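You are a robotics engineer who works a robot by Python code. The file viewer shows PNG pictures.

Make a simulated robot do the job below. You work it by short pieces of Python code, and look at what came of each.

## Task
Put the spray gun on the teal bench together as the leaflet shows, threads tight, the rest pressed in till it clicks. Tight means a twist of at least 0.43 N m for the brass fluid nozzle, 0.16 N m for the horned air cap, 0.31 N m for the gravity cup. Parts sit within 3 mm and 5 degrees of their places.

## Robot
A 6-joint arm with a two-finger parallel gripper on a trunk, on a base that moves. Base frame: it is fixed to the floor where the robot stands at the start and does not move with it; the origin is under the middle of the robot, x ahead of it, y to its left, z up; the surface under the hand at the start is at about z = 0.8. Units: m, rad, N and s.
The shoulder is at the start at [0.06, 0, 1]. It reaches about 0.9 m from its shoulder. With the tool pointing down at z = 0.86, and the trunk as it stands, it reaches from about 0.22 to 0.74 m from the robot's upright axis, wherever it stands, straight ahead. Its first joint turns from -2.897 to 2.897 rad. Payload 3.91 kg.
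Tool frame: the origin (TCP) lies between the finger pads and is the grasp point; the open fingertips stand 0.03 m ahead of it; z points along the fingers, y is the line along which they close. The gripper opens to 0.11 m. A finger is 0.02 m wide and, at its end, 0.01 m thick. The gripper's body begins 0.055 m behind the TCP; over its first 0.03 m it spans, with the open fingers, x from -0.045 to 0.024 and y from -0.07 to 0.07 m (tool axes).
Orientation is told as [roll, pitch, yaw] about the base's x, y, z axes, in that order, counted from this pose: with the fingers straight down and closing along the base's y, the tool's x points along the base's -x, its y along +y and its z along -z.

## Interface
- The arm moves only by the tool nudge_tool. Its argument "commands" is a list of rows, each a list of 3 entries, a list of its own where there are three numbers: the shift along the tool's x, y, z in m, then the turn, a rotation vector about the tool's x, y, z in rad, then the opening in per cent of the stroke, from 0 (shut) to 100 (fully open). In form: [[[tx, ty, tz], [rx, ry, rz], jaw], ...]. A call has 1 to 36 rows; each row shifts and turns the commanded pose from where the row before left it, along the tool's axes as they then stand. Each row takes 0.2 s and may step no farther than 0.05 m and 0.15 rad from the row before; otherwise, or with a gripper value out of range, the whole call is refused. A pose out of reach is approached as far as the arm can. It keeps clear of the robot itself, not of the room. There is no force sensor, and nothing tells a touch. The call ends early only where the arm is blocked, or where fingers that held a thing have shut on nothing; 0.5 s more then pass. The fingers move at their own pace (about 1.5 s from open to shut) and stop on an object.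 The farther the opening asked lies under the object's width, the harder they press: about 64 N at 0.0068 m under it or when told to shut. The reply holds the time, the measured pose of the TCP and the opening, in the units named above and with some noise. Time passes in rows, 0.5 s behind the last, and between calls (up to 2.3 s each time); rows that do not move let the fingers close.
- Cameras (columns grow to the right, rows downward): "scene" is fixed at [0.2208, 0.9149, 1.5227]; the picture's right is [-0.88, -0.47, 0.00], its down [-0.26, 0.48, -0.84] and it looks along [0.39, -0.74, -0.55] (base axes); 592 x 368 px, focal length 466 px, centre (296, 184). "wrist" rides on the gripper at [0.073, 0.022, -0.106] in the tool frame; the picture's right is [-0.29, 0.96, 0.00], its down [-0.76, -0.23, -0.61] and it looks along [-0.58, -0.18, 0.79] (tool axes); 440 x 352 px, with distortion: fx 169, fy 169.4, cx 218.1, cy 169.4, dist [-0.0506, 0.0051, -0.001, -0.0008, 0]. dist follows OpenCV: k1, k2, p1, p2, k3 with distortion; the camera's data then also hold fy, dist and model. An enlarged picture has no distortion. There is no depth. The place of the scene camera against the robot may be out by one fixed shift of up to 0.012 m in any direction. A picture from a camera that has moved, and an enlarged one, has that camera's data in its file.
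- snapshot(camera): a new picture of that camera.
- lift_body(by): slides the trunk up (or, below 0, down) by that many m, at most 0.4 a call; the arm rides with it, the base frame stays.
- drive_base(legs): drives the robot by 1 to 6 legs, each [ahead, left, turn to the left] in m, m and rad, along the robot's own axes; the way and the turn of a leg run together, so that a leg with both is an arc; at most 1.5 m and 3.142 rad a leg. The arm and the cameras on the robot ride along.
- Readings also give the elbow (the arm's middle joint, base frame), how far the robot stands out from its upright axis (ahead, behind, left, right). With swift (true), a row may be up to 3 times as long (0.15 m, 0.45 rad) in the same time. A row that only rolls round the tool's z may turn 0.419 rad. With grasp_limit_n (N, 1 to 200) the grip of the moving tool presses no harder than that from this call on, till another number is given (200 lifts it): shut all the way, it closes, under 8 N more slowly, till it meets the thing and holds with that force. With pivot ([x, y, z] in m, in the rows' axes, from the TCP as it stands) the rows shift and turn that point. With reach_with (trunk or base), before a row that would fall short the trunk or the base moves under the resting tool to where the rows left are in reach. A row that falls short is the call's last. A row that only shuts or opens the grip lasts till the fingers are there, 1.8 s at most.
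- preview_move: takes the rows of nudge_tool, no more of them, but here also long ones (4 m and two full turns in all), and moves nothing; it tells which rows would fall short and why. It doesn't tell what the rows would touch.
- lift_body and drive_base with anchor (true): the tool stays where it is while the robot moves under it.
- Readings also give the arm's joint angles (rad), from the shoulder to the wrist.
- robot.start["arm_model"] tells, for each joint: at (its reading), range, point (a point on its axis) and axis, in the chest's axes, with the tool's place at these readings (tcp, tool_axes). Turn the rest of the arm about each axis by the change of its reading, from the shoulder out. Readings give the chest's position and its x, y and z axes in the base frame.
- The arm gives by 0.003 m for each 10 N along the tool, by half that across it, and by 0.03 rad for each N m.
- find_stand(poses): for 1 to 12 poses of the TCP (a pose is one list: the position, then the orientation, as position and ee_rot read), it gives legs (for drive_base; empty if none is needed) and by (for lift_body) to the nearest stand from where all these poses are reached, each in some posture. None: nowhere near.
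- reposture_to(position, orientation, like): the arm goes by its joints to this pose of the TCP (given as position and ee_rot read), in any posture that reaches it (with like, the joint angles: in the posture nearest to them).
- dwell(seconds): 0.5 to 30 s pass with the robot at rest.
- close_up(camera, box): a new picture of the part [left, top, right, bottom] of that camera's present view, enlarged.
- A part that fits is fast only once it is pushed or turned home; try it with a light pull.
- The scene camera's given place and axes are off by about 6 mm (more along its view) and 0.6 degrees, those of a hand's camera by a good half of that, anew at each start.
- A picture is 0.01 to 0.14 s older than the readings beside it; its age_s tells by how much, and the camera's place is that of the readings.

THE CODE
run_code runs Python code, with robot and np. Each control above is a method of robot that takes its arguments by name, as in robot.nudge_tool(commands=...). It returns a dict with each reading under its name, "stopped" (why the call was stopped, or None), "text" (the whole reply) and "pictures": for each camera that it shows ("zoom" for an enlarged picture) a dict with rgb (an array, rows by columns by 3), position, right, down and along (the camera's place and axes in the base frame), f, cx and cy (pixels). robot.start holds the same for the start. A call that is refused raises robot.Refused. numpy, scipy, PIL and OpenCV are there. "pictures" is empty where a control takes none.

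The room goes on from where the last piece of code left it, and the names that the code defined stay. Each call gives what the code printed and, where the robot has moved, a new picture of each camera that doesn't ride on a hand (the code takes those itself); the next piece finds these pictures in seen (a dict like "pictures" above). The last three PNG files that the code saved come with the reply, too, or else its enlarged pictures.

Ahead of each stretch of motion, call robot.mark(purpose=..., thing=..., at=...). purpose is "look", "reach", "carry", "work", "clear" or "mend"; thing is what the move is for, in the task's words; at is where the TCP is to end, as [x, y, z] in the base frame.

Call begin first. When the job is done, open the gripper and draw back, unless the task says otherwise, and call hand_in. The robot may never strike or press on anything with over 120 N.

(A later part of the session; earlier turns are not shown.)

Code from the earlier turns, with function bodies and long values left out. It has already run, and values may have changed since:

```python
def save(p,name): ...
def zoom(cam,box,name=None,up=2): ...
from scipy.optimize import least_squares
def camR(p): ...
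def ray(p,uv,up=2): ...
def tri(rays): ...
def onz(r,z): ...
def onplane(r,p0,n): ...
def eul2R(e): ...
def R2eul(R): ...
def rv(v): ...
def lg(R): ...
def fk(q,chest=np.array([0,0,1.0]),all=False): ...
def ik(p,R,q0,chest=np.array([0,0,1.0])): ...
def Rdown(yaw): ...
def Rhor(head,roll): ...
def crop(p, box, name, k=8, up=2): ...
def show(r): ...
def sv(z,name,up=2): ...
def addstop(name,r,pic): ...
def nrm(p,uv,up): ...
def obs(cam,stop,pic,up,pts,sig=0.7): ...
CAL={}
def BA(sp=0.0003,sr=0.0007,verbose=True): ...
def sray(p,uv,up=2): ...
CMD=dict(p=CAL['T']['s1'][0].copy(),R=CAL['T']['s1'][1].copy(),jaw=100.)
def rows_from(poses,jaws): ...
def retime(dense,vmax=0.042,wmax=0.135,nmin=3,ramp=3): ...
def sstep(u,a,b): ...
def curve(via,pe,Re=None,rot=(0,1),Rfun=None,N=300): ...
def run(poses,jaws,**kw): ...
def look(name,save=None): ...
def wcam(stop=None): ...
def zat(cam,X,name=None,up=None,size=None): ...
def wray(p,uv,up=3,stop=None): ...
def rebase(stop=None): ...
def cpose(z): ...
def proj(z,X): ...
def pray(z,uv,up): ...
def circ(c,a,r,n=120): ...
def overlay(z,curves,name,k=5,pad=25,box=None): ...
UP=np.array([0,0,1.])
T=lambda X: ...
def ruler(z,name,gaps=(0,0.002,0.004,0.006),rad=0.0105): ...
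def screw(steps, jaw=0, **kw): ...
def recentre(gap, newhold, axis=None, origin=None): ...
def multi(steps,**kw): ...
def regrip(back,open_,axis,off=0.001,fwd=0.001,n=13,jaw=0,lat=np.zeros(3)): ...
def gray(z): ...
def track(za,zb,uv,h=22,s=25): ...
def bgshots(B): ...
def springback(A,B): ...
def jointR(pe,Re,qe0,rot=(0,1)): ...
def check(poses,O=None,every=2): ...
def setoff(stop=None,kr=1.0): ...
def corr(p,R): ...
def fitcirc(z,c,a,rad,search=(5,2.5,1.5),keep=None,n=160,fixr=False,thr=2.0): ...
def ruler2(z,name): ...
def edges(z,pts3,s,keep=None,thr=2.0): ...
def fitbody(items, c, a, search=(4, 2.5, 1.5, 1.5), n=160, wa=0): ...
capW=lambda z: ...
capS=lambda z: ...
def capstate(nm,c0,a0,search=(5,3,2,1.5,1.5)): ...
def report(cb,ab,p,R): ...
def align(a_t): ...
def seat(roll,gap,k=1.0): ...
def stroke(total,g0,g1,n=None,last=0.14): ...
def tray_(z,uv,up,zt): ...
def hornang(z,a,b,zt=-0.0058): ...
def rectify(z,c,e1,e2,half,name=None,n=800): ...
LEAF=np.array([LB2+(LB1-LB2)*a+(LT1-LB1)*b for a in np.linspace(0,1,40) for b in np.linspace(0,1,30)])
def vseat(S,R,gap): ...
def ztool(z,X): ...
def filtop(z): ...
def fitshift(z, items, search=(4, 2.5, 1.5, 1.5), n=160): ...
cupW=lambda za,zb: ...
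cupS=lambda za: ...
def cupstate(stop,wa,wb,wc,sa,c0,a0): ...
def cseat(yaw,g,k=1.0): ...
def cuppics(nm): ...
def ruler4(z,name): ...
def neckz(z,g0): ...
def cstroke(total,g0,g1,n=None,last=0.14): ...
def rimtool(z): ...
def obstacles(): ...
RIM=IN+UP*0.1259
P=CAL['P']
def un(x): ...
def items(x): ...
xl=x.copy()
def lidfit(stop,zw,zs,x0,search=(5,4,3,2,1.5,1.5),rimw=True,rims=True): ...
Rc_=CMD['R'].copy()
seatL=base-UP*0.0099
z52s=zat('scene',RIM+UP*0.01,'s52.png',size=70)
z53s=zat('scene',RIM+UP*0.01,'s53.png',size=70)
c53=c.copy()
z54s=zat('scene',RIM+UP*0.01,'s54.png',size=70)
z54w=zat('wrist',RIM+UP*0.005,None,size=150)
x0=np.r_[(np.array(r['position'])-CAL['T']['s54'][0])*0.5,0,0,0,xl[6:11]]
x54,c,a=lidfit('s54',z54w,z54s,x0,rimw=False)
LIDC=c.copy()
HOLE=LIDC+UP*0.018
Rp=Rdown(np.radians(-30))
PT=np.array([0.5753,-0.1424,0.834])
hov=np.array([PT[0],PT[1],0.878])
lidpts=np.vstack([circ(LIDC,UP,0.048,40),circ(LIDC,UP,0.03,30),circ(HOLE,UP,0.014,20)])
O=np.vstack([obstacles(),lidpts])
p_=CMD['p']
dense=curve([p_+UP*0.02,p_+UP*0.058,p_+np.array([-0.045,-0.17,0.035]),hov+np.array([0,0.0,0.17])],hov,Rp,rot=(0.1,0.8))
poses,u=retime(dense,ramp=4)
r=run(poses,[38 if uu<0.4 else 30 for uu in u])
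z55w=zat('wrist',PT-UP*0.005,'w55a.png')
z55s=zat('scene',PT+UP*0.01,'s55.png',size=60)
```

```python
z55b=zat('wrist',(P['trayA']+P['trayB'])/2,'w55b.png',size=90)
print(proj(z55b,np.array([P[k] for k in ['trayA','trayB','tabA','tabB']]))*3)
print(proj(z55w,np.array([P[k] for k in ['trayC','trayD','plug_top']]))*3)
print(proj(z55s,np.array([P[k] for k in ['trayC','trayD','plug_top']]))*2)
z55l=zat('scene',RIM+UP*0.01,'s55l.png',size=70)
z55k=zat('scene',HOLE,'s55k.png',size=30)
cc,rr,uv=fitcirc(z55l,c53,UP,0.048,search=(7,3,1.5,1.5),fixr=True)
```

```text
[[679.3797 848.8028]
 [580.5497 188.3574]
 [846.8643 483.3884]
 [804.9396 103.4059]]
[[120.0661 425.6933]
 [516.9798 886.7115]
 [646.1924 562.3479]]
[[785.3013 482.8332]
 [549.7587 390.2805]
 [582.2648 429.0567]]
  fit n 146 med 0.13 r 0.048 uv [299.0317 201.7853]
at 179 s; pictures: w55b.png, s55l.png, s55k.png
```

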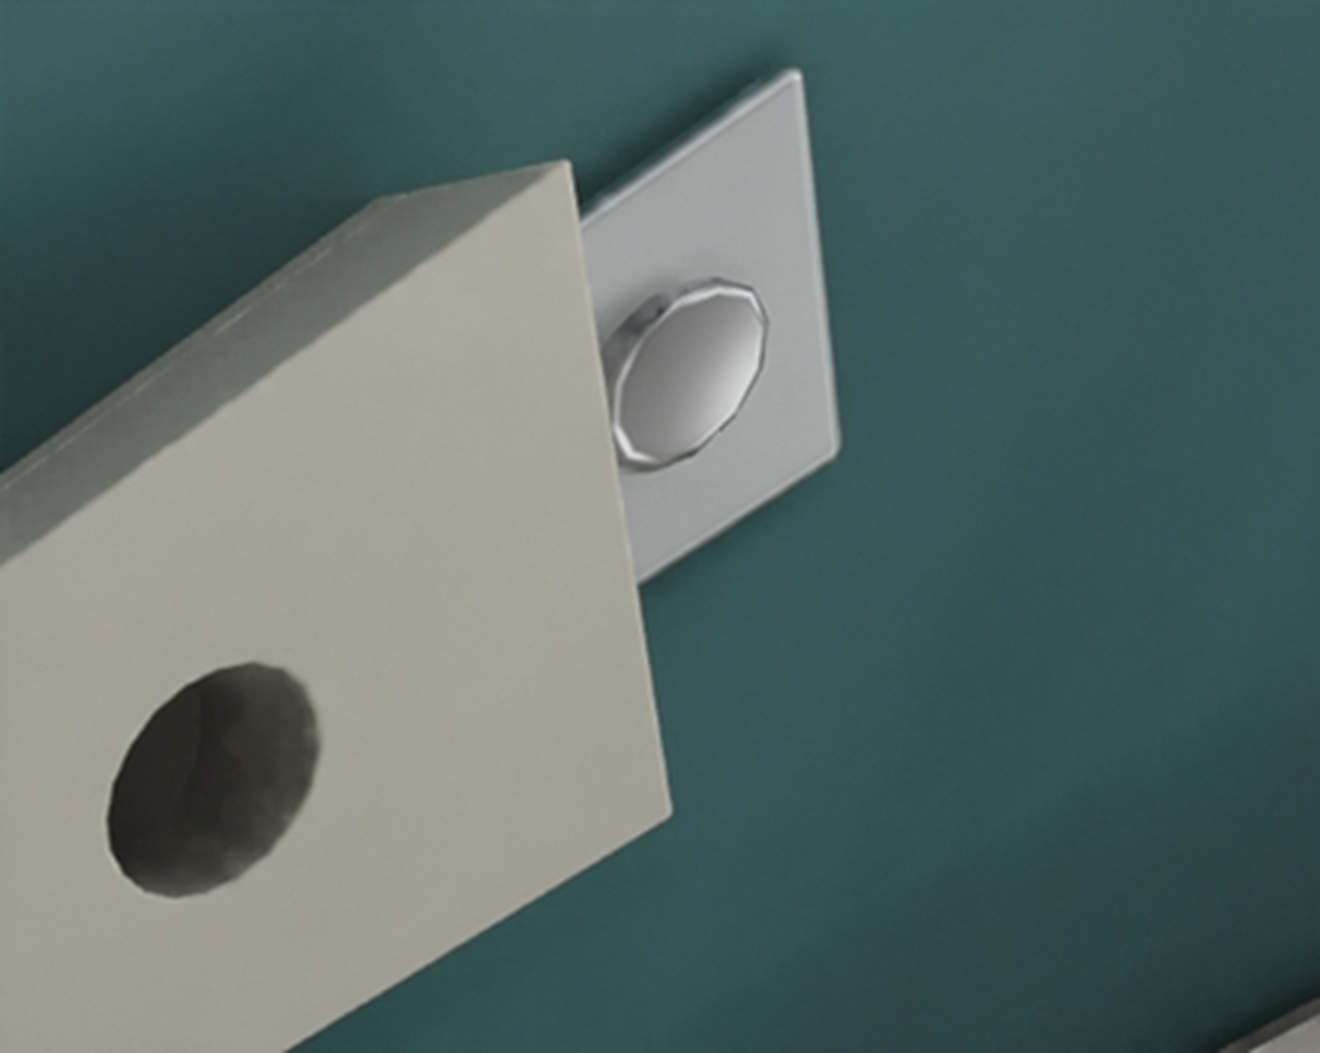

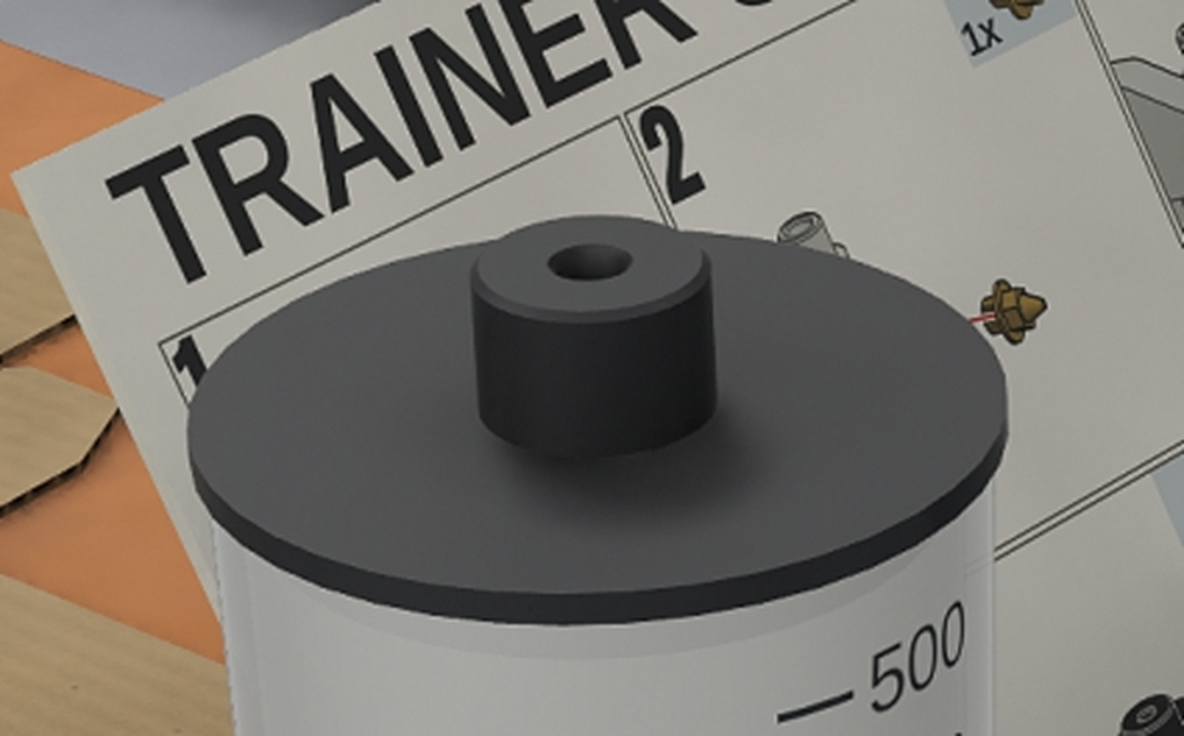

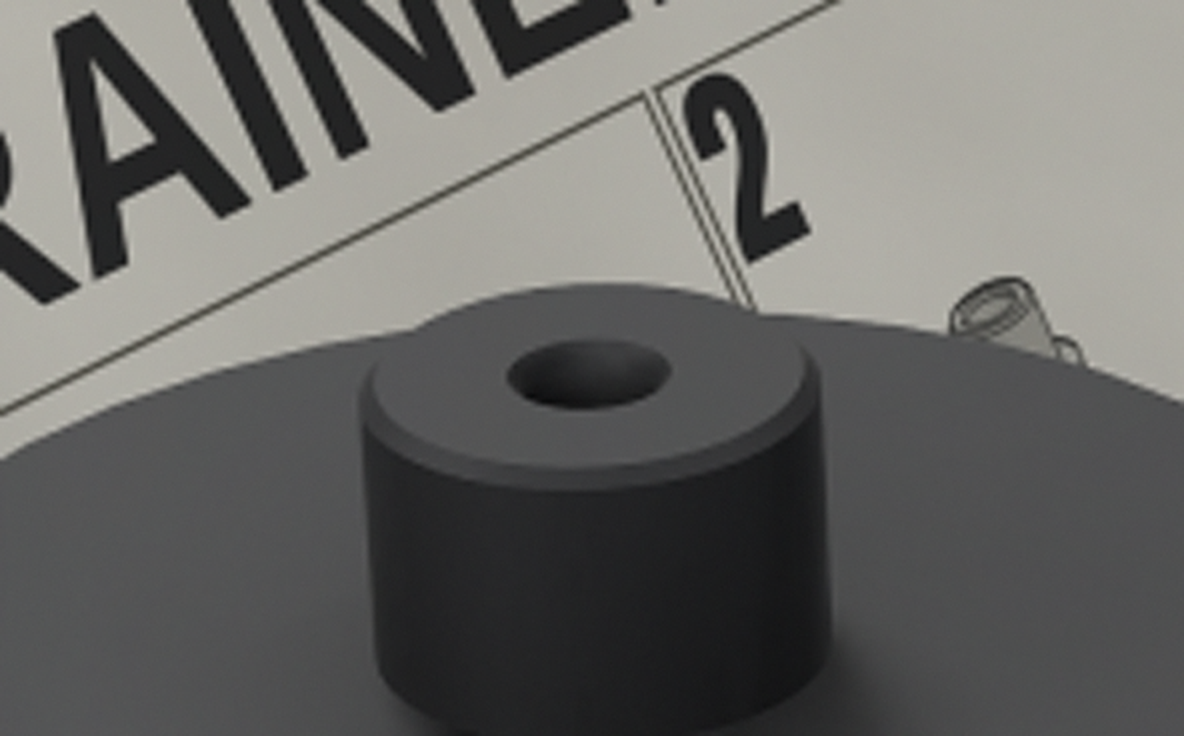

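```python
def pnp(stop,mk,sp=0.002,sw=0.002):
    pa,Ra=[np.array(v) for v in CAL['T'][stop]]
    def f(x):
        CAL['T'][stop]=(pa+x[:3],rv(x[3:])@Ra)
        return np.concatenate([(proj(z,X)[0]-np.array(uv)/3)/1.0 for z,X,uv in mk]+[x[:3]/sp,x[3:]/sw])
    so=least_squares(f,np.zeros(6),x_scale=1e-3);f(so.x);print('pnp',so.x,np.round(so.fun,1))
pnp('s55',[(z55b,P['trayA'],(672,814)),(z55b,P['trayB'],(569,158)),(z55b,P['tabA'],(840,453)),(z55b,P['tabB'],(799,67)),(z55w,P['trayC'],(116,391)),(z55w,P['trayD'],(516,849))])
setoff('s55');p,R=CAL['T']['s55']
ct=onz(pray(z55w,(647,528),3),0.834) if False else None
o_,Rw=cpose(z55w);v=Rw@np.array([(647/3-z55w['cx'])/z55w['f'],(528/3-z55w['cy'])/z55w['f'],1]);ct=o_+v*(0.834-o_[2])/v[2];print(ct)
cP,aP=fitbody([(z55w,0,0.006,'all'),(z55w,-0.002,0.008,'all'),(z55w,-0.014,0.008,'near'),(z55s,-0.002,0.008,'all'),(z55s,0,0.006,'all'),(z55s,-0.014,0.008,'near')],ct,UP)
print(cP,aP,'tool',R.T@(cP-p))
c2,a2=fitbody([(z55w,0,0.006,'all'),(z55w,-0.002,0.008,'all'),(z55w,-0.014,0.008,'near')],ct,UP);print(c2,a2,'tool',R.T@(c2-p))
g=0.033/2;tips=np.array([p+R@np.array([sx*0.01,sy*g,0.03]) for sx in(-1,0,1) for sy in(-1,1)])
overlay(z55w,[circ(cP+aP*h,aP,r_,50) for h,r_ in((0,.006),(-.002,.008),(-.014,.008))],'o1.png')
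overlay(z55s,[circ(cP+aP*h,aP,r_,50) for h,r_ in((0,.006),(-.002,.008),(-.014,.008))]+[tips],'o2.png')
```

```text
pnp [ 0.0012 -0.0009  0.0018 -0.0014 -0.0003 -0.0011] [-0.1  1.   0.8 -1.6 -0.2 -0.4 -0.8  1.   0.6 -0.7 -0.5  1.   0.6 -0.4  0.9 -0.7 -0.2 -0.5]
true-cmd [ 0.0006 -0.      0.0026] [0.0002 0.0006 0.0022]
[ 0.5755 -0.1427  0.834 ]
  body n [160, 157, 74, 126, 151, 80] med 0.12
[ 0.5755 -0.1427  0.8341] [ 0.0007 -0.0009  1.    ] tool [ 0.0002 -0.0004  0.0465]
  body n [160, 157, 74] med 0.12
[ 0.5755 -0.1427  0.834 ] [-0.0001 -0.0018  1.    ] tool [ 0.0001 -0.0005  0.0466]
o1.png box [143, 73, 287, 237] k 6
o2.png box [199, 106, 386, 294] k 5
at 179 s; pictures: o1.png, o2.png
```

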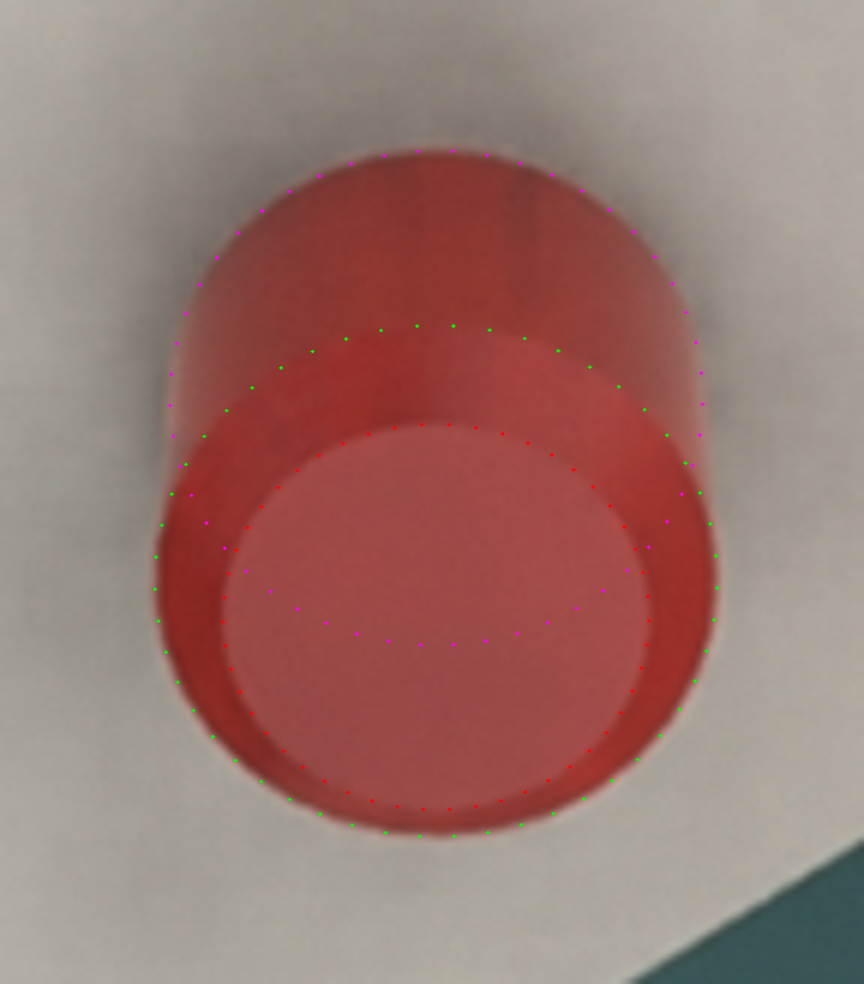

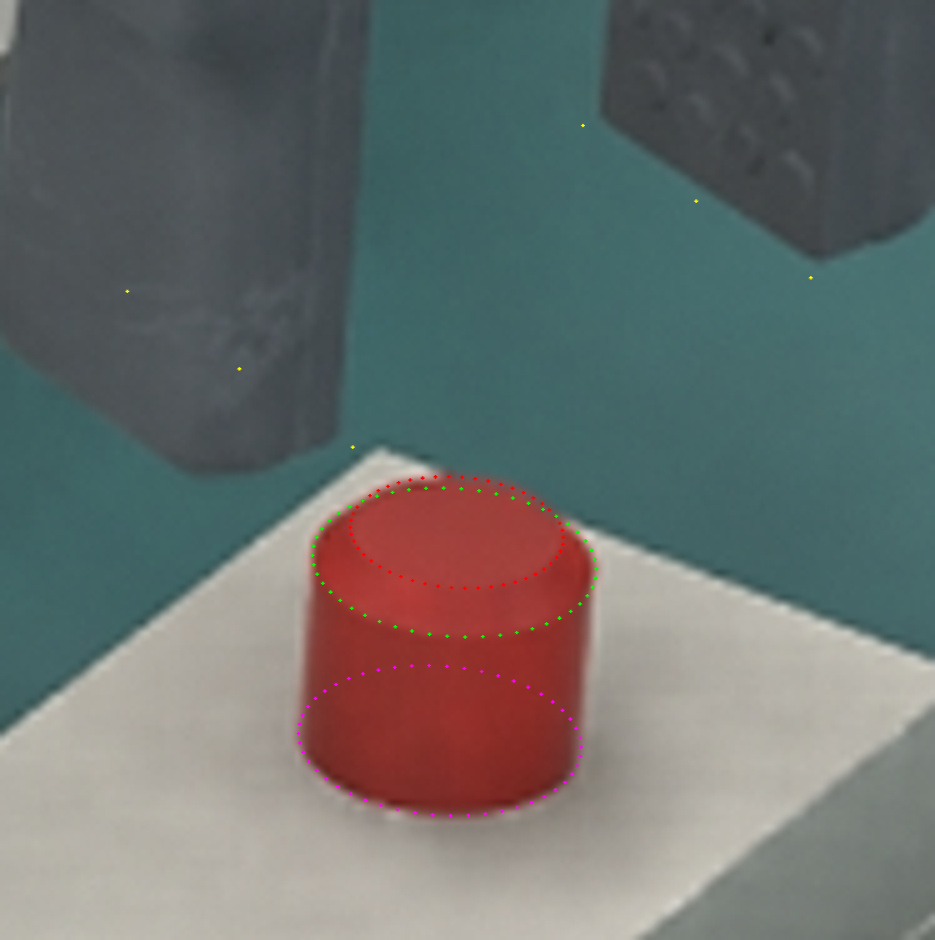

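```python
pe=CMD['p']+(cP+UP*0.0185-p);Rg=CMD['R'].copy()
poses,u=retime(curve([],pe,Rg),vmax=0.009,ramp=3)
poses=poses+[poses[-1]]*2
robot.mark(purpose='reach',thing='vent plug',at=[float(v) for v in pe])
r=run(poses,[30]*(len(poses)-1)+[0]);pic=look('s56')
z56w=zat('wrist',cP-UP*0.005,'w56a.png');z56s=zat('scene',PT+UP*0.01,'s56.png',size=60)
```

```text
t 181.2 pos [0.5766, -0.1425, 0.8519] rot [0.001, 0.002, -0.522] gap 0.0134 q [0.703, 0.997, 0.0, 1.213, 0.0, 0.934, -0.178] stop None
 rows 8 err [0.0017 0.0002 0.0019] [0.0019 0.0012 0.0016] chest [0.1016, 0.2059, 1.0592]
 cam-derived err [0.001  0.0013 0.0024] [-0.001  -0.0002  0.0008]
at 181 s; pictures: scene, w56a.png, s56.png
```

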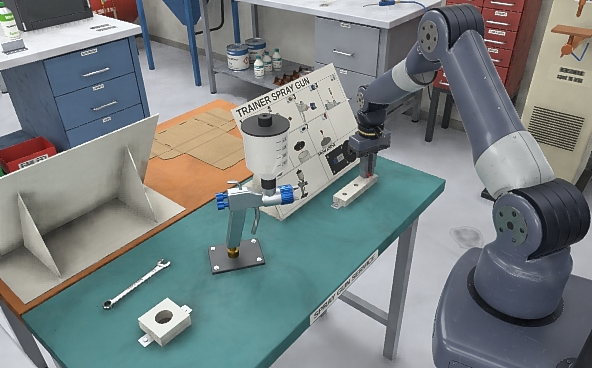

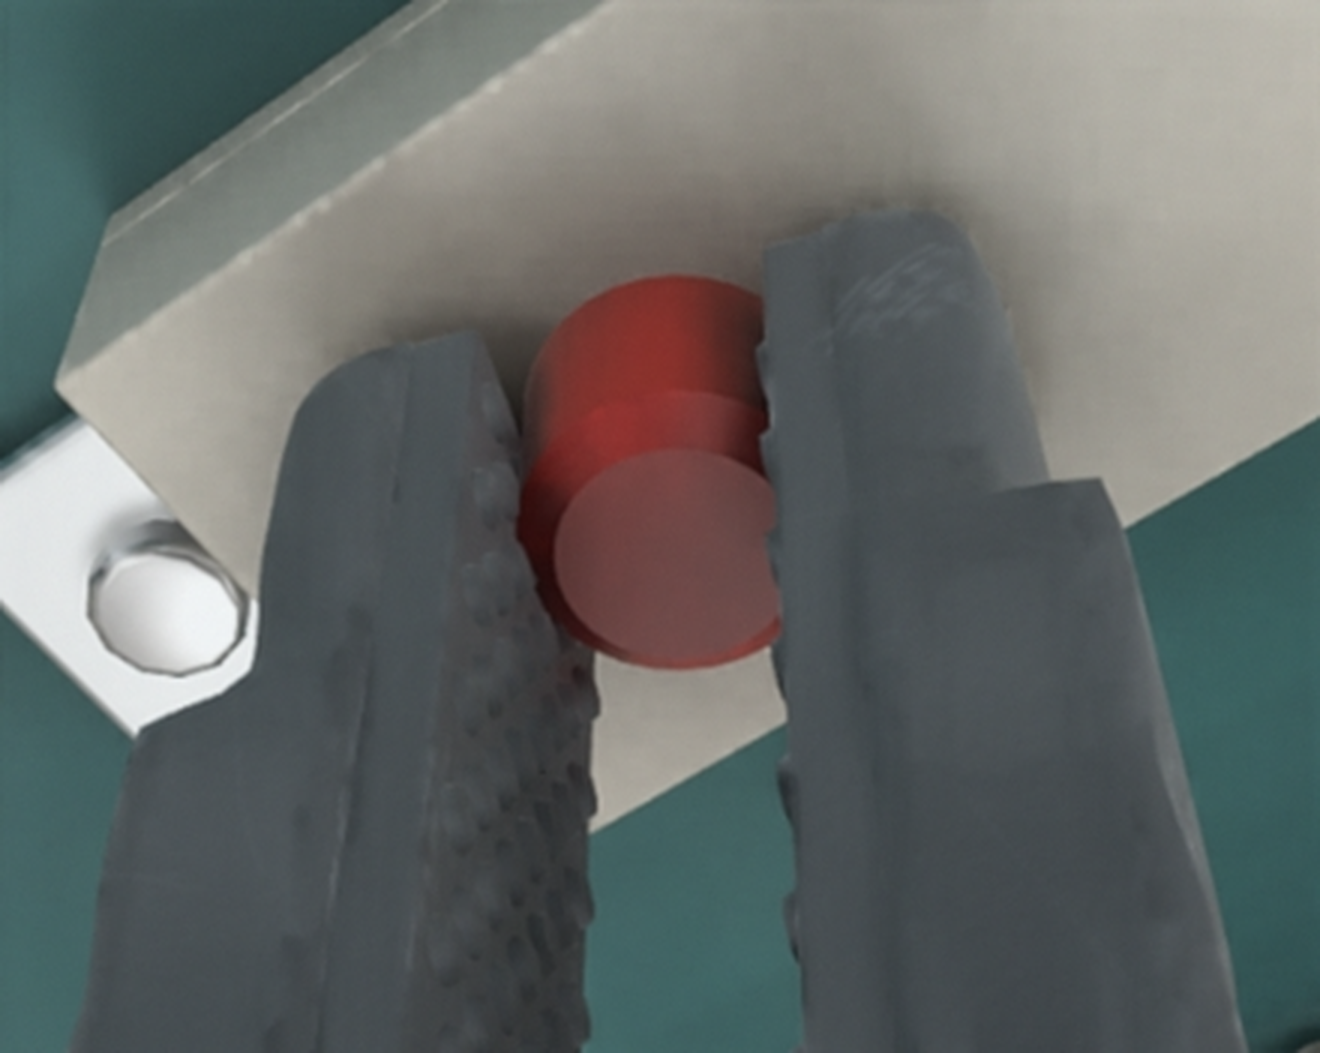

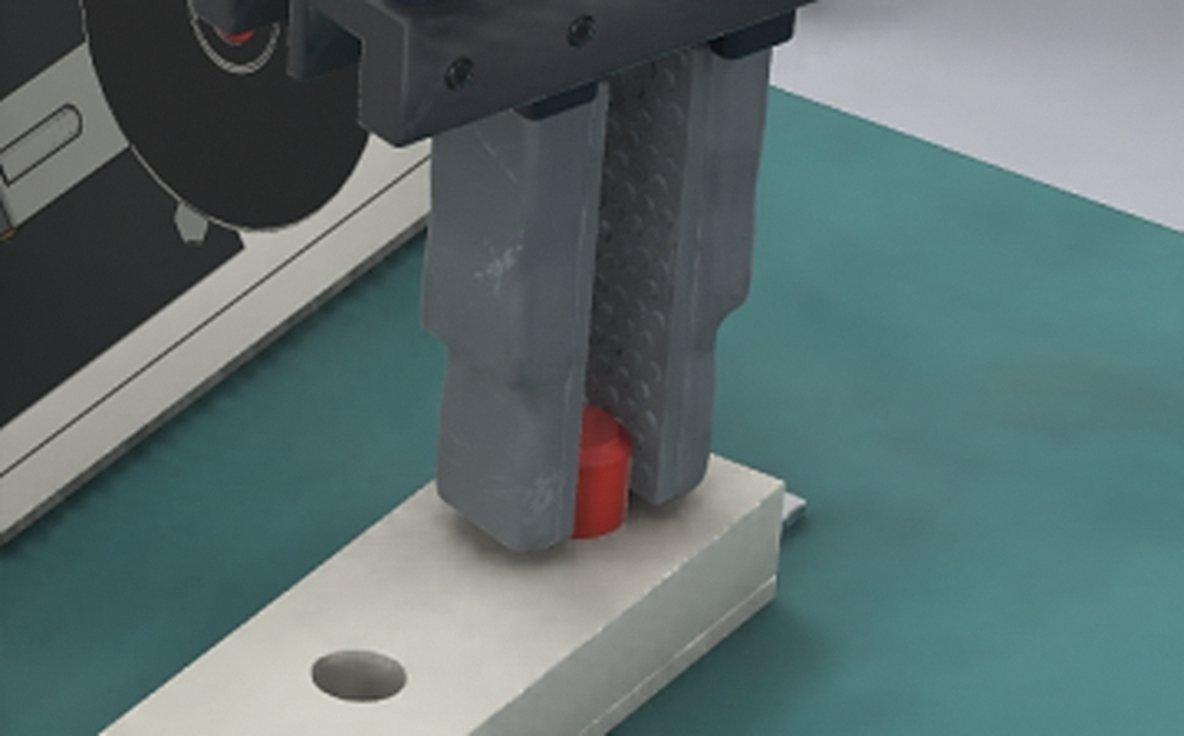

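```python
p,R=CAL['T']['s56']
def plugtool(z,c0):
    p,R=CAL['T'][z['stop']];c=p+R@c0;a=-R[:,2];u0=proj(z,c)[0,0];k=z['f']/1006
    m=lambda uv:(uv[:,0]<u0+24*k)&(uv[:,0]>u0-46*k)
    v0=proj(z,c-a*0.014)[0,1];m2=lambda uv:m(uv)&(uv[:,1]<v0)
    c,a=fitbody([(z,0,0.006,m),(z,-0.002,0.008,m),(z,-0.014,0.008,m2)],c,a,search=(6,4,2.5,1.5,1.5))
    return R.T@(c-p),R.T@a
print(plugtool(z56w,np.array([0,0,0.0185])))
hovP=HOLE+UP*(0.0325+0.026)-np.array([0.0007,0.0026,0.001])
p_=CMD['p']
dense=curve([p_+UP*0.035,p_+UP*0.12,np.array([0.61,0.0,1.20]),hovP+np.array([-0.012,-0.05,0.012])],hovP,Rg)
poses,u=retime(dense,ramp=4);check(poses,O,1);print();check(poses,LEAF,3)
print(robot.preview_move(commands=rows_from(poses,[0]*len(poses)))['text'][:400])
```

```text
body n [110, 69, 40] med 0.12
(array([0.0004, 0.0002, 0.0184]), array([-0.0001, -0.0017, -1.    ]))
0 [ 0.575 -0.143  0.86 ] [ 0.7   0.98  0.    1.21 -0.    0.94 -0.18] 0.0 low 0.83 near 0.253
1 [ 0.575 -0.143  0.88 ] [ 0.7   0.95  0.    1.21 -0.    0.98 -0.18] 0.0 low 0.85 near 0.254
2 [ 0.575 -0.143  0.911] [ 0.7   0.9   0.    1.2  -0.    1.04 -0.18] 0.0 low 0.881 near 0.254
3 [ 0.576 -0.139  0.95 ] [ 0.69  0.83  0.    1.18 -0.    1.13 -0.17] 0.0 low 0.92 near 0.253
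4 [ 0.579 -0.125  0.988] [ 0.67  0.77  0.    1.18 -0.    1.2  -0.15] 0.0 low 0.958 near 0.242
5 [ 0.584 -0.107  1.024] [ 0.64  0.7   0.    1.16 -0.    1.27 -0.11] 0.0 low 0.994 near 0.222
6 [ 0.589 -0.087  1.059] [ 0.6   0.65  0.    1.14 -0.    1.35 -0.08] 0.0 low 1.029 near 0.202
7 [ 0.594 -0.066  1.093] [ 0.56  0.61  0.    1.11 -0.    1.43 -0.04] 0.0 low 1.063 near 0.181
8 [ 0.599 -0.043  1.125] [ 0.52  0.57  0.    1.07 -0.    1.51  0.01] 0.0 low 1.095 near 0.166
9 [ 0.606 -0.017  1.155] [ 0.46  0.54  0.    1.02 -0.    1.58  0.06] 0.0 low 1.125 near 0.15
10 [0.614 0.014 1.18 ] [ 0.4   0.52  0.    0.98 -0.    1.64  0.12] 0.0 low 1.15 near 0.121
11 [0.623 0.049 1.198] [ 0.33  0.51  0.    0.94 -0.    1.69  0.2 ] 0.0 low 1.168 near 0.093
12 [0.633 0.087 1.206] [ 0.25  0.5   0.    0.92 -0.    1.72  0.28] 0.0 low 1.176 near 0.067
13 [0.643 0.126 1.208] [ 0.16  0.51  0.    0.91 -0.    1.72  0.36] 0.0 low 1.178 near 0.052
14 [0.654 0.165 1.208] [ 0.08  0.53  0.    0.88 -0.    1.73  0.44] 0.0 low 1.178 near 0.035
15 [0.661 0.194 1.205] [ 0.02  0.55  0.    0.86 -0.    1.73  0.5 ] 0.0 low 1.175 near 0.035
16 [0.666 0.214 1.202] [-0.02  0.56  0.    0.85 -0.    1.73  0.54] 0.0 low 1.172 near 0.041
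17 [0.668 0.223 1.2  ] [-0.04  0.57  0.    0.84 -0.    1.73  0.56] 0.0 low 1.17 near 0.046

0 [ 0.575 -0.143  0.86 ] [ 0.7   0.98  0.    1.21 -0.    0.94 -0.18] 0.0 low 0.83 near 0.065
3 [ 0.576 -0.139  0.95 ] [ 0.69  0.83  0.    1.18 -0.    1.13 -0.17] 0.0 low 0.92 near 0.109
6 [ 0.589 -0.087  1.059] [ 0.6   0.65  0.    1.14 -0.    1.35 -0.08] 0.0 low 1.029 near 0.159
9 [ 0.606 -0.017  1.155] [ 0.46  0.54  0.    1.02 -0.    1.58  0.06] 0.0 low 1.125 near 0.202
12 [0.633 0.087 1.206] [ 0.25  0.5   0.    0.92 -0.    1.72  0.28] 0.0 low 1.176 near 0.221
15 [0.661 0.194 1.205] [ 0.02  0.55  0.    0.86 -0.    1.73  0.5 ] 0.0 low 1.175 near 0.245
17 [0.668 0.223 1.2  ] [-0.04  0.57  0.    0.84 -0.    1.73  0.56] 0.0 low 1.17 near 0.246
every row is in reach
at 181 s; pictures: scene
```

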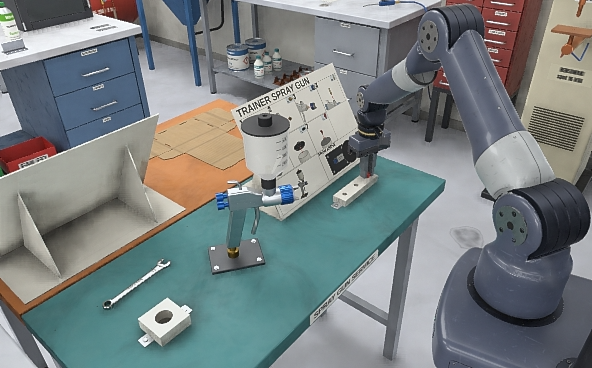

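```python
robot.mark(purpose='carry',thing='vent plug',at=[float(v) for v in HOLE+UP*0.0325])
r=run(poses,0);pic=look('s57')
z57w=zat('wrist',HOLE+UP*0.015,'w57a.png');z57s=zat('scene',HOLE+UP*0.012,'s57.png',size=70);z57l=zat('wrist',LIDC,'w57l.png',size=130)
```

```text
t 185.8 pos [0.6691, 0.224, 1.2013] rot [-0.001, 0.002, -0.522] gap 0.0132 q [-0.03, 0.569, 0.0, 0.84, 0.0, 1.735, 0.555] stop None
 rows 18 err [0.0009 0.0007 0.0009] [0.0001 0.0022 0.0016] chest [0.1025, 0.2074, 1.0589]
 cam-derived err [0.0008 0.0015 0.0009] [0.0005 0.0014 0.0013]
at 186 s; pictures: scene, w57a.png, s57.png, w57l.png
```

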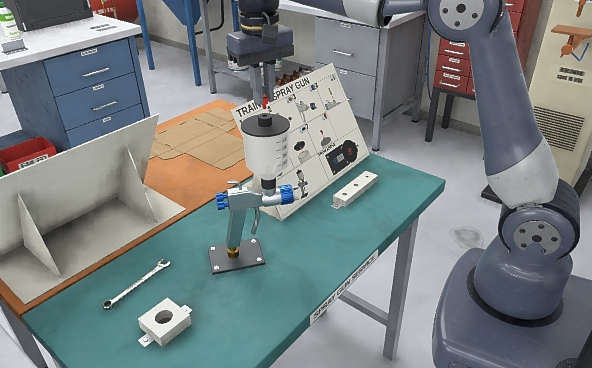

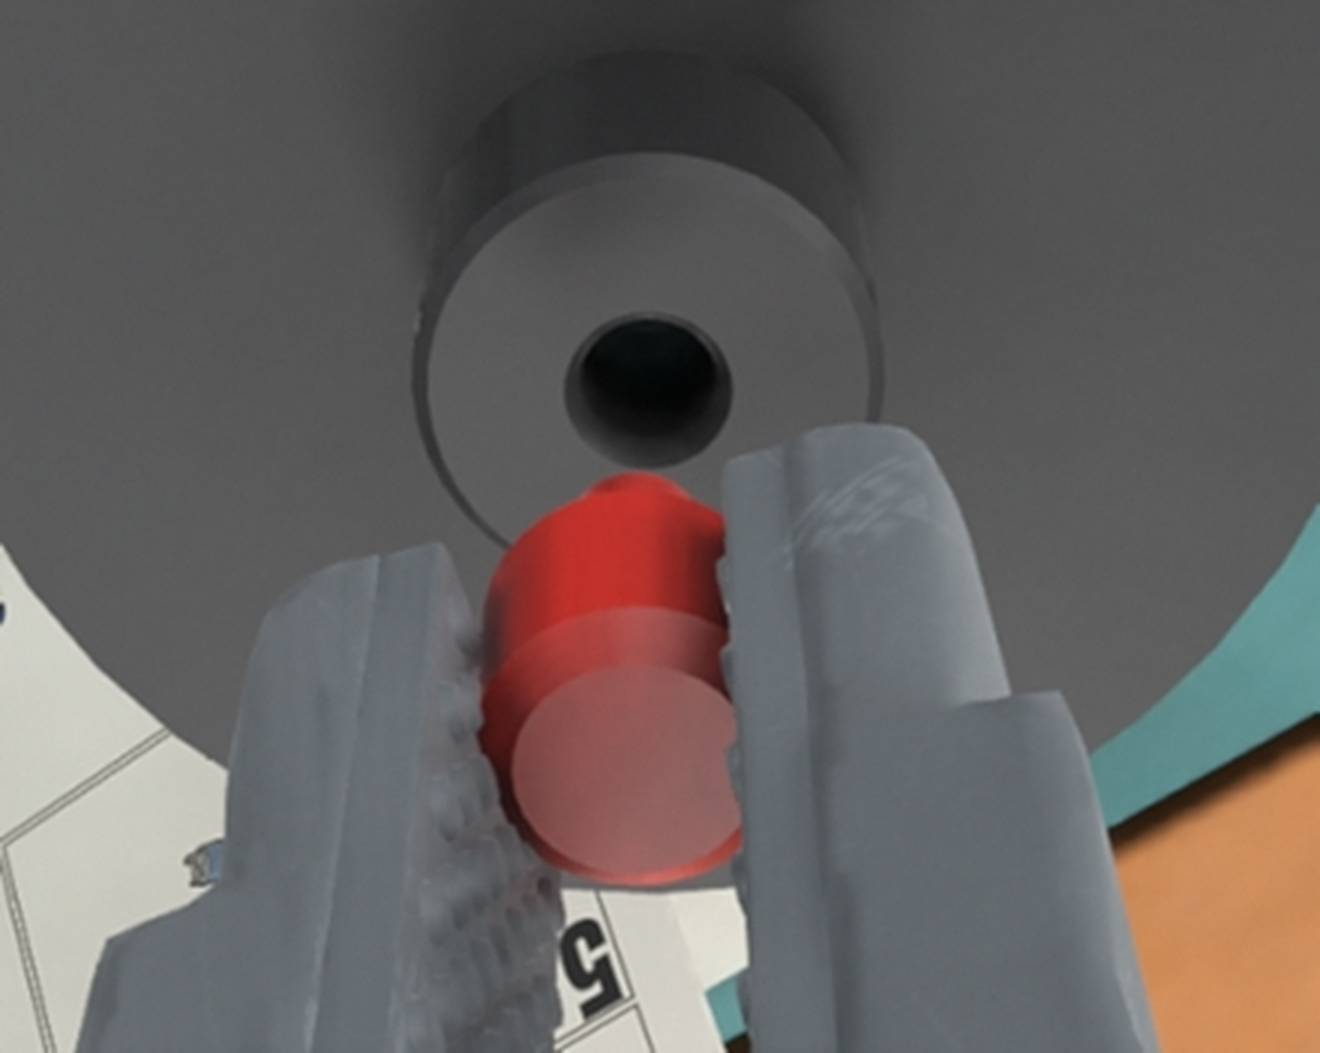

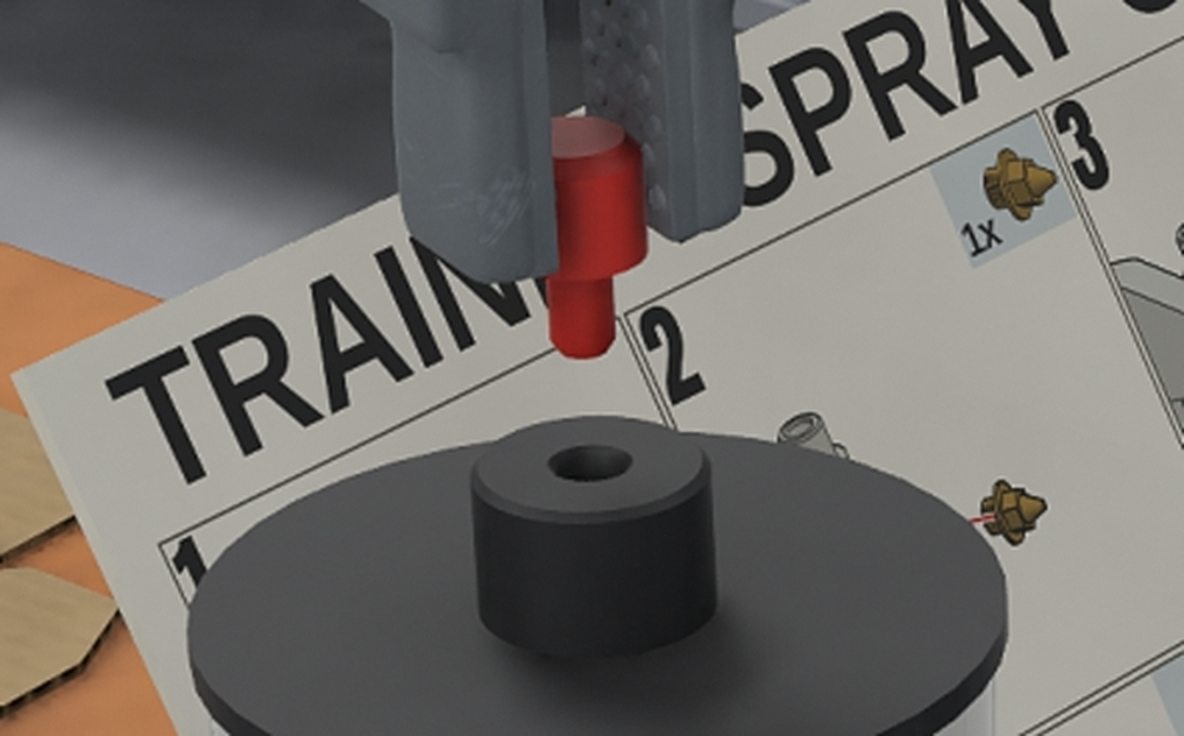

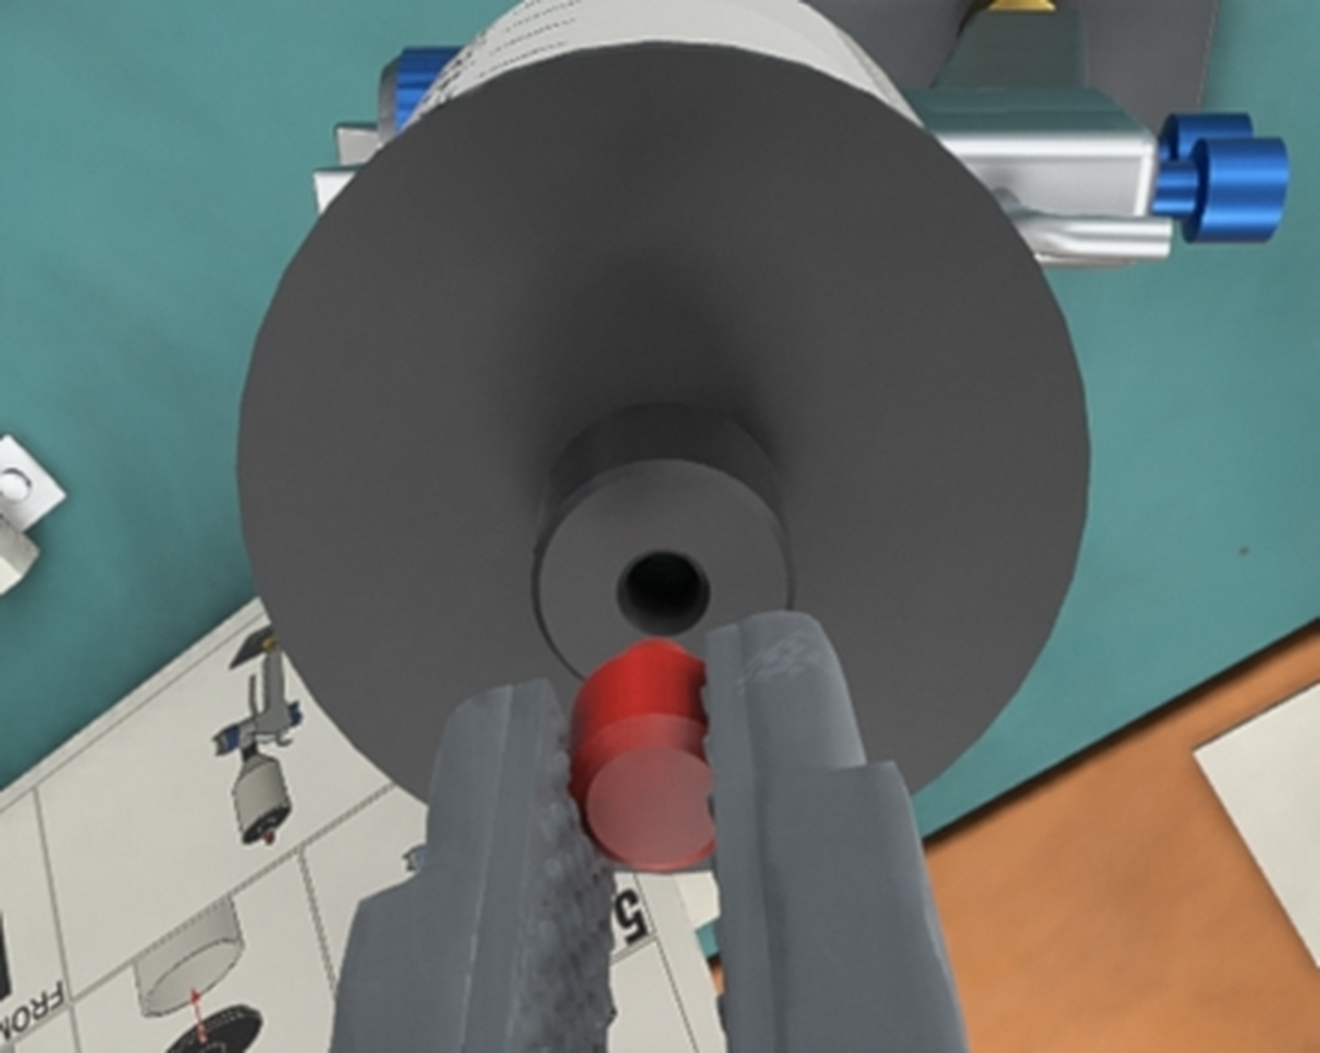

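```python
def ventfit(zw,zl,zs,hole=True,c0=np.array([0.0004,0.0002,0.0184])):
    st=zw['stop'];p,R=CAL['T'][st]
    ct,at=plugtool(zw,c0)
    v0=proj(zl,LIDC)[0,1];v1=proj(zw,HOLE)[0,1]
    it=[(zl,0,0.048,lambda uv:(uv[:,1]>v0)&(uv[:,1]<v0+90)),(zl,-0.004,0.048,'near'),(zw,0.017,0.014,lambda uv:uv[:,1]<v1-25)]
    if hole: it.append((zw,0.018,0.0048,lambda uv:uv[:,1]<v1+hole))
    cl,al=fitbody(it,LIDC,UP,search=(9,5,2.5,1.5,1.5))
    p=p-(cl+al*0.018-HOLE);CAL['T'][st]=(p,R)
    c=p+R@ct;a=R@at
    print('plug in tool',ct,at,'lid axis',al,'true-cmd',p-CMD['p']);print('wrist: head bottom - hole',c-a*0.014-HOLE,'axis',a)
    cs=[(0,.006),(-.002,.008),(-.014,.008),(-.024,.0037),(-.026,.0028)]
    overlay(zs,[circ(c+a*h,a,r_,40) for h,r_ in cs]+[np.vstack([circ(HOLE,UP,0.0048,40),circ(HOLE,UP,0.013,60)])],'o1.png',pad=12)
    overlay(zw,[circ(c+a*h,a,r_,40) for h,r_ in cs]+[np.vstack([circ(HOLE,UP,0.0048,40),circ(HOLE,UP,0.013,60)])],'o2.png',pad=12)
    return c,a
c,a=ventfit(z57w,z57l,z57s,hole=100)
```

```text
body n [103, 64, 20] med 0.25
  body n [43, 45, 61, 140] med 0.47
plug in tool [0.0039 0.0013 0.012 ] [ 0.003  -0.0871 -0.9962] lid axis [-0.0003  0.0006  1.    ] true-cmd [0.0016 0.0007 0.0003]
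wrist: head bottom - hole [-0.0013  0.0022  0.0319] axis [-0.0446 -0.0745  0.9962]
o1.png box [226, 27, 363, 267] k 4
o2.png box [130, 47, 302, 309] k 4
at 186 s; pictures: o1.png, o2.png
```

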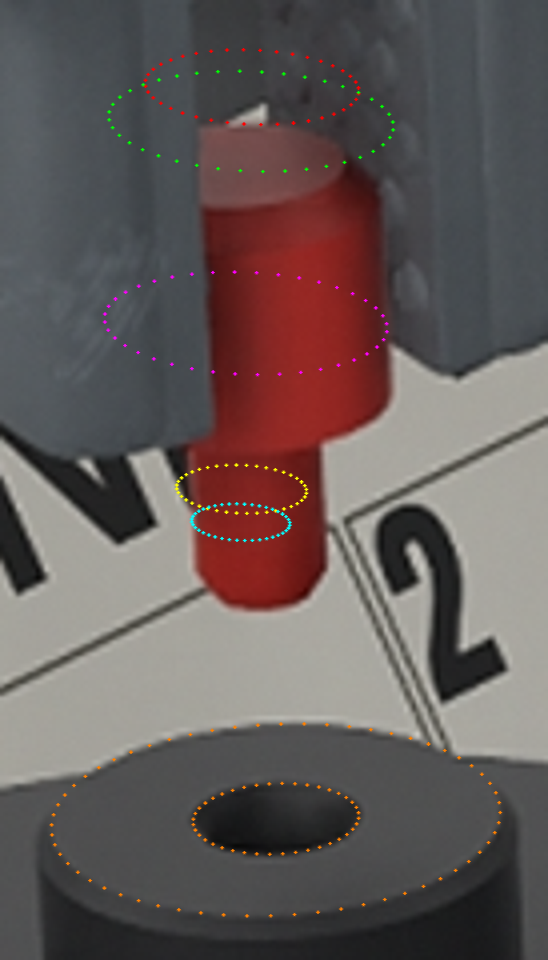

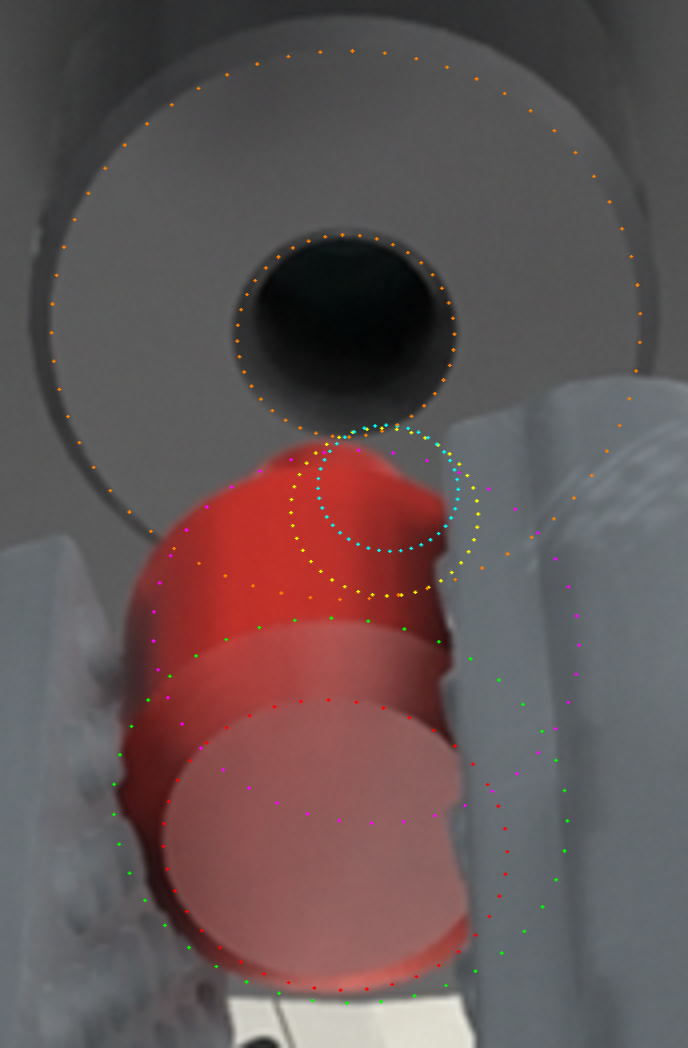

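```python
def ventfit(zw,zl,zs,hole=100,ct=np.array([0.0004,0.0002,0.0184]),at=np.array([0,0,-1.])):
    st=zw['stop'];p,R=CAL['T'][st]
    v0=proj(zl,LIDC)[0,1];v1=proj(zw,HOLE)[0,1]
    it=[(zl,0,0.048,lambda uv:(uv[:,1]>v0)&(uv[:,1]<v0+90)),(zl,-0.004,0.048,'near'),(zw,0.017,0.014,lambda uv:uv[:,1]<v1-25)]
    if hole is not None: it.append((zw,0.018,0.005,lambda uv:uv[:,1]<v1+hole))
    cl,al=fitbody(it,LIDC,UP,search=(9,5,2.5,1.5,1.5))
    p=p-(cl+al*0.018-HOLE);CAL['T'][st]=(p,R)
    c=p+R@ct;a=R@at
    print('lid axis',al,'true-cmd',p-CMD['p']);print('wrist: head bottom - hole',c-a*0.014-HOLE,'axis',a)
    cs=[(0,.006),(-.002,.008),(-.014,.008),(-.0245,.0038),(-.026,.0028)]
    overlay(zs,[circ(c+a*h,a,r_,40) for h,r_ in cs]+[np.vstack([circ(HOLE,UP,0.005,40),circ(HOLE,UP,0.013,60)])],'o1.png',pad=12)
    overlay(zw,[circ(c+a*h,a,r_,40) for h,r_ in cs]+[np.vstack([circ(HOLE,UP,0.005,40),circ(HOLE,UP,0.013,60)])],'o2.png',pad=12)
    return c,a
c,a=ventfit(z57w,z57l,z57s)
```

```text
body n [43, 44, 58, 150] med 0.13
lid axis [-0.0031  0.0003  1.    ] true-cmd [0.0016 0.0008 0.0008]
wrist: head bottom - hole [ 0.0006 -0.0014  0.0259] axis [ 0.0014 -0.0005  1.    ]
o1.png box [226, 45, 363, 267] k 4
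o2.png box [130, 47, 301, 306] k 4
at 186 s; pictures: o1.png, o2.png
```

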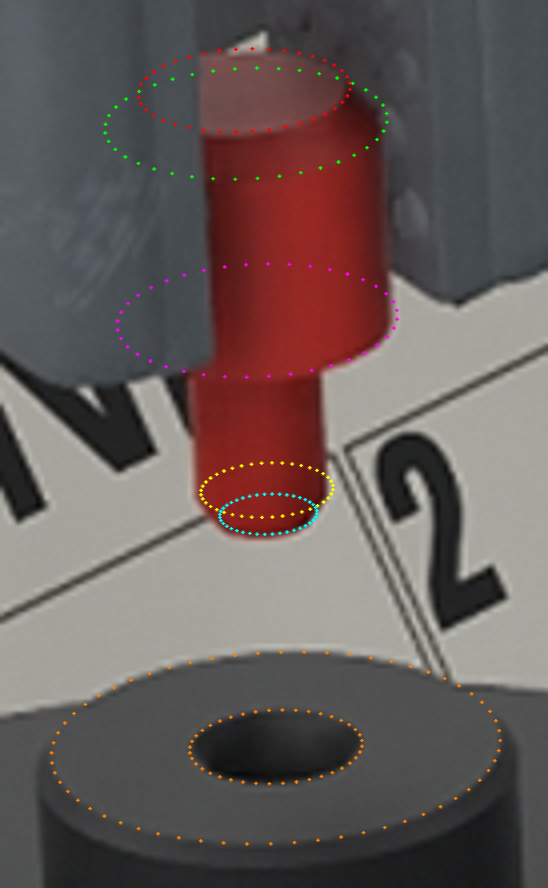

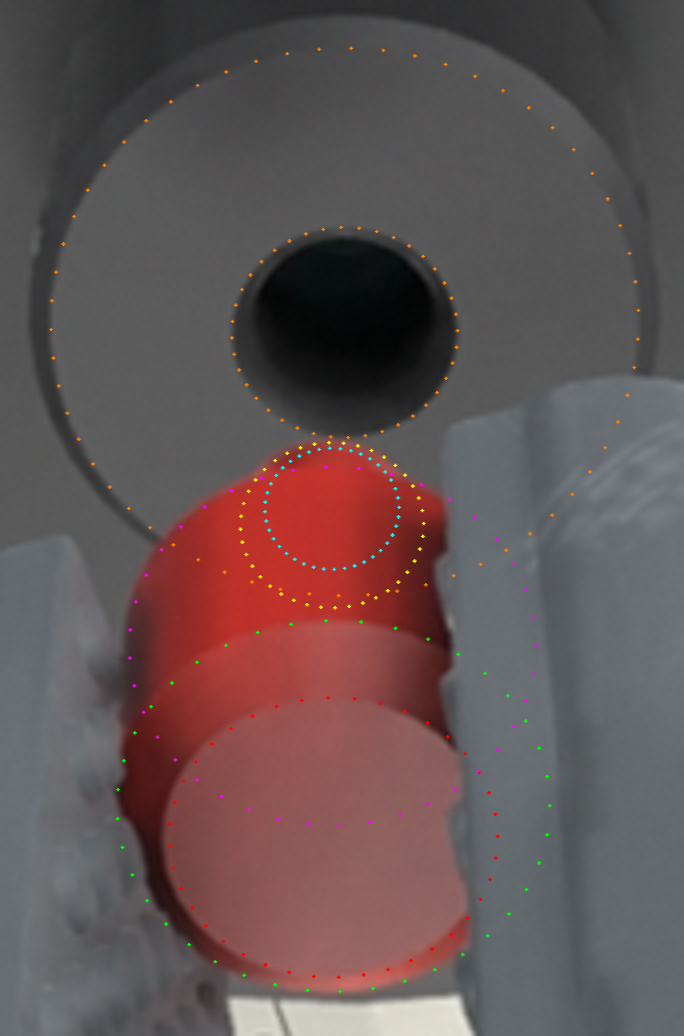

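```python
d=np.array([-0.0007,0.0013,-0.0140]);pe=CMD['p']+d
poses,u=retime(curve([CMD['p']+np.array([d[0],d[1],d[2]*0.4])],pe,Rg),vmax=0.004,ramp=2)
robot.mark(purpose='carry',thing='vent plug',at=[float(v) for v in HOLE+UP*0.0325])
r=run(poses,0);pic=look('s58')
z58w=zat('wrist',HOLE+UP*0.008,None);z58s=zat('scene',HOLE+UP*0.012,'s58.png',size=70);z58l=zat('wrist',LIDC,None,size=140)
c,a=ventfit(z58w,z58l,z58s,hole=-18)
```

```text
t 187.0 pos [0.6677, 0.2256, 1.1869] rot [-0.001, 0.002, -0.522] gap 0.0132 q [-0.033, 0.562, 0.0, 0.89, 0.0, 1.689, 0.559] stop None
 rows 5 err [0.0002 0.001  0.0005] [0.0001 0.0022 0.0016] chest [0.1025, 0.2074, 1.0589]
 cam-derived err [-0.0003  0.0011  0.0011] [-0.0012  0.0008  0.0015]
  body n [40, 46, 62, 51] med 0.13
lid axis [-0.0054  0.0018  1.    ] true-cmd [0.0008 0.0012 0.0012]
wrist: head bottom - hole [-0.0009  0.0003  0.0123] axis [0.0008 0.0012 1.    ]
o1.png box [226, 104, 363, 267] k 6
o2.png box [126, 62, 305, 276] k 5
at 187 s; pictures: scene, s58.png, o1.png, o2.png
```

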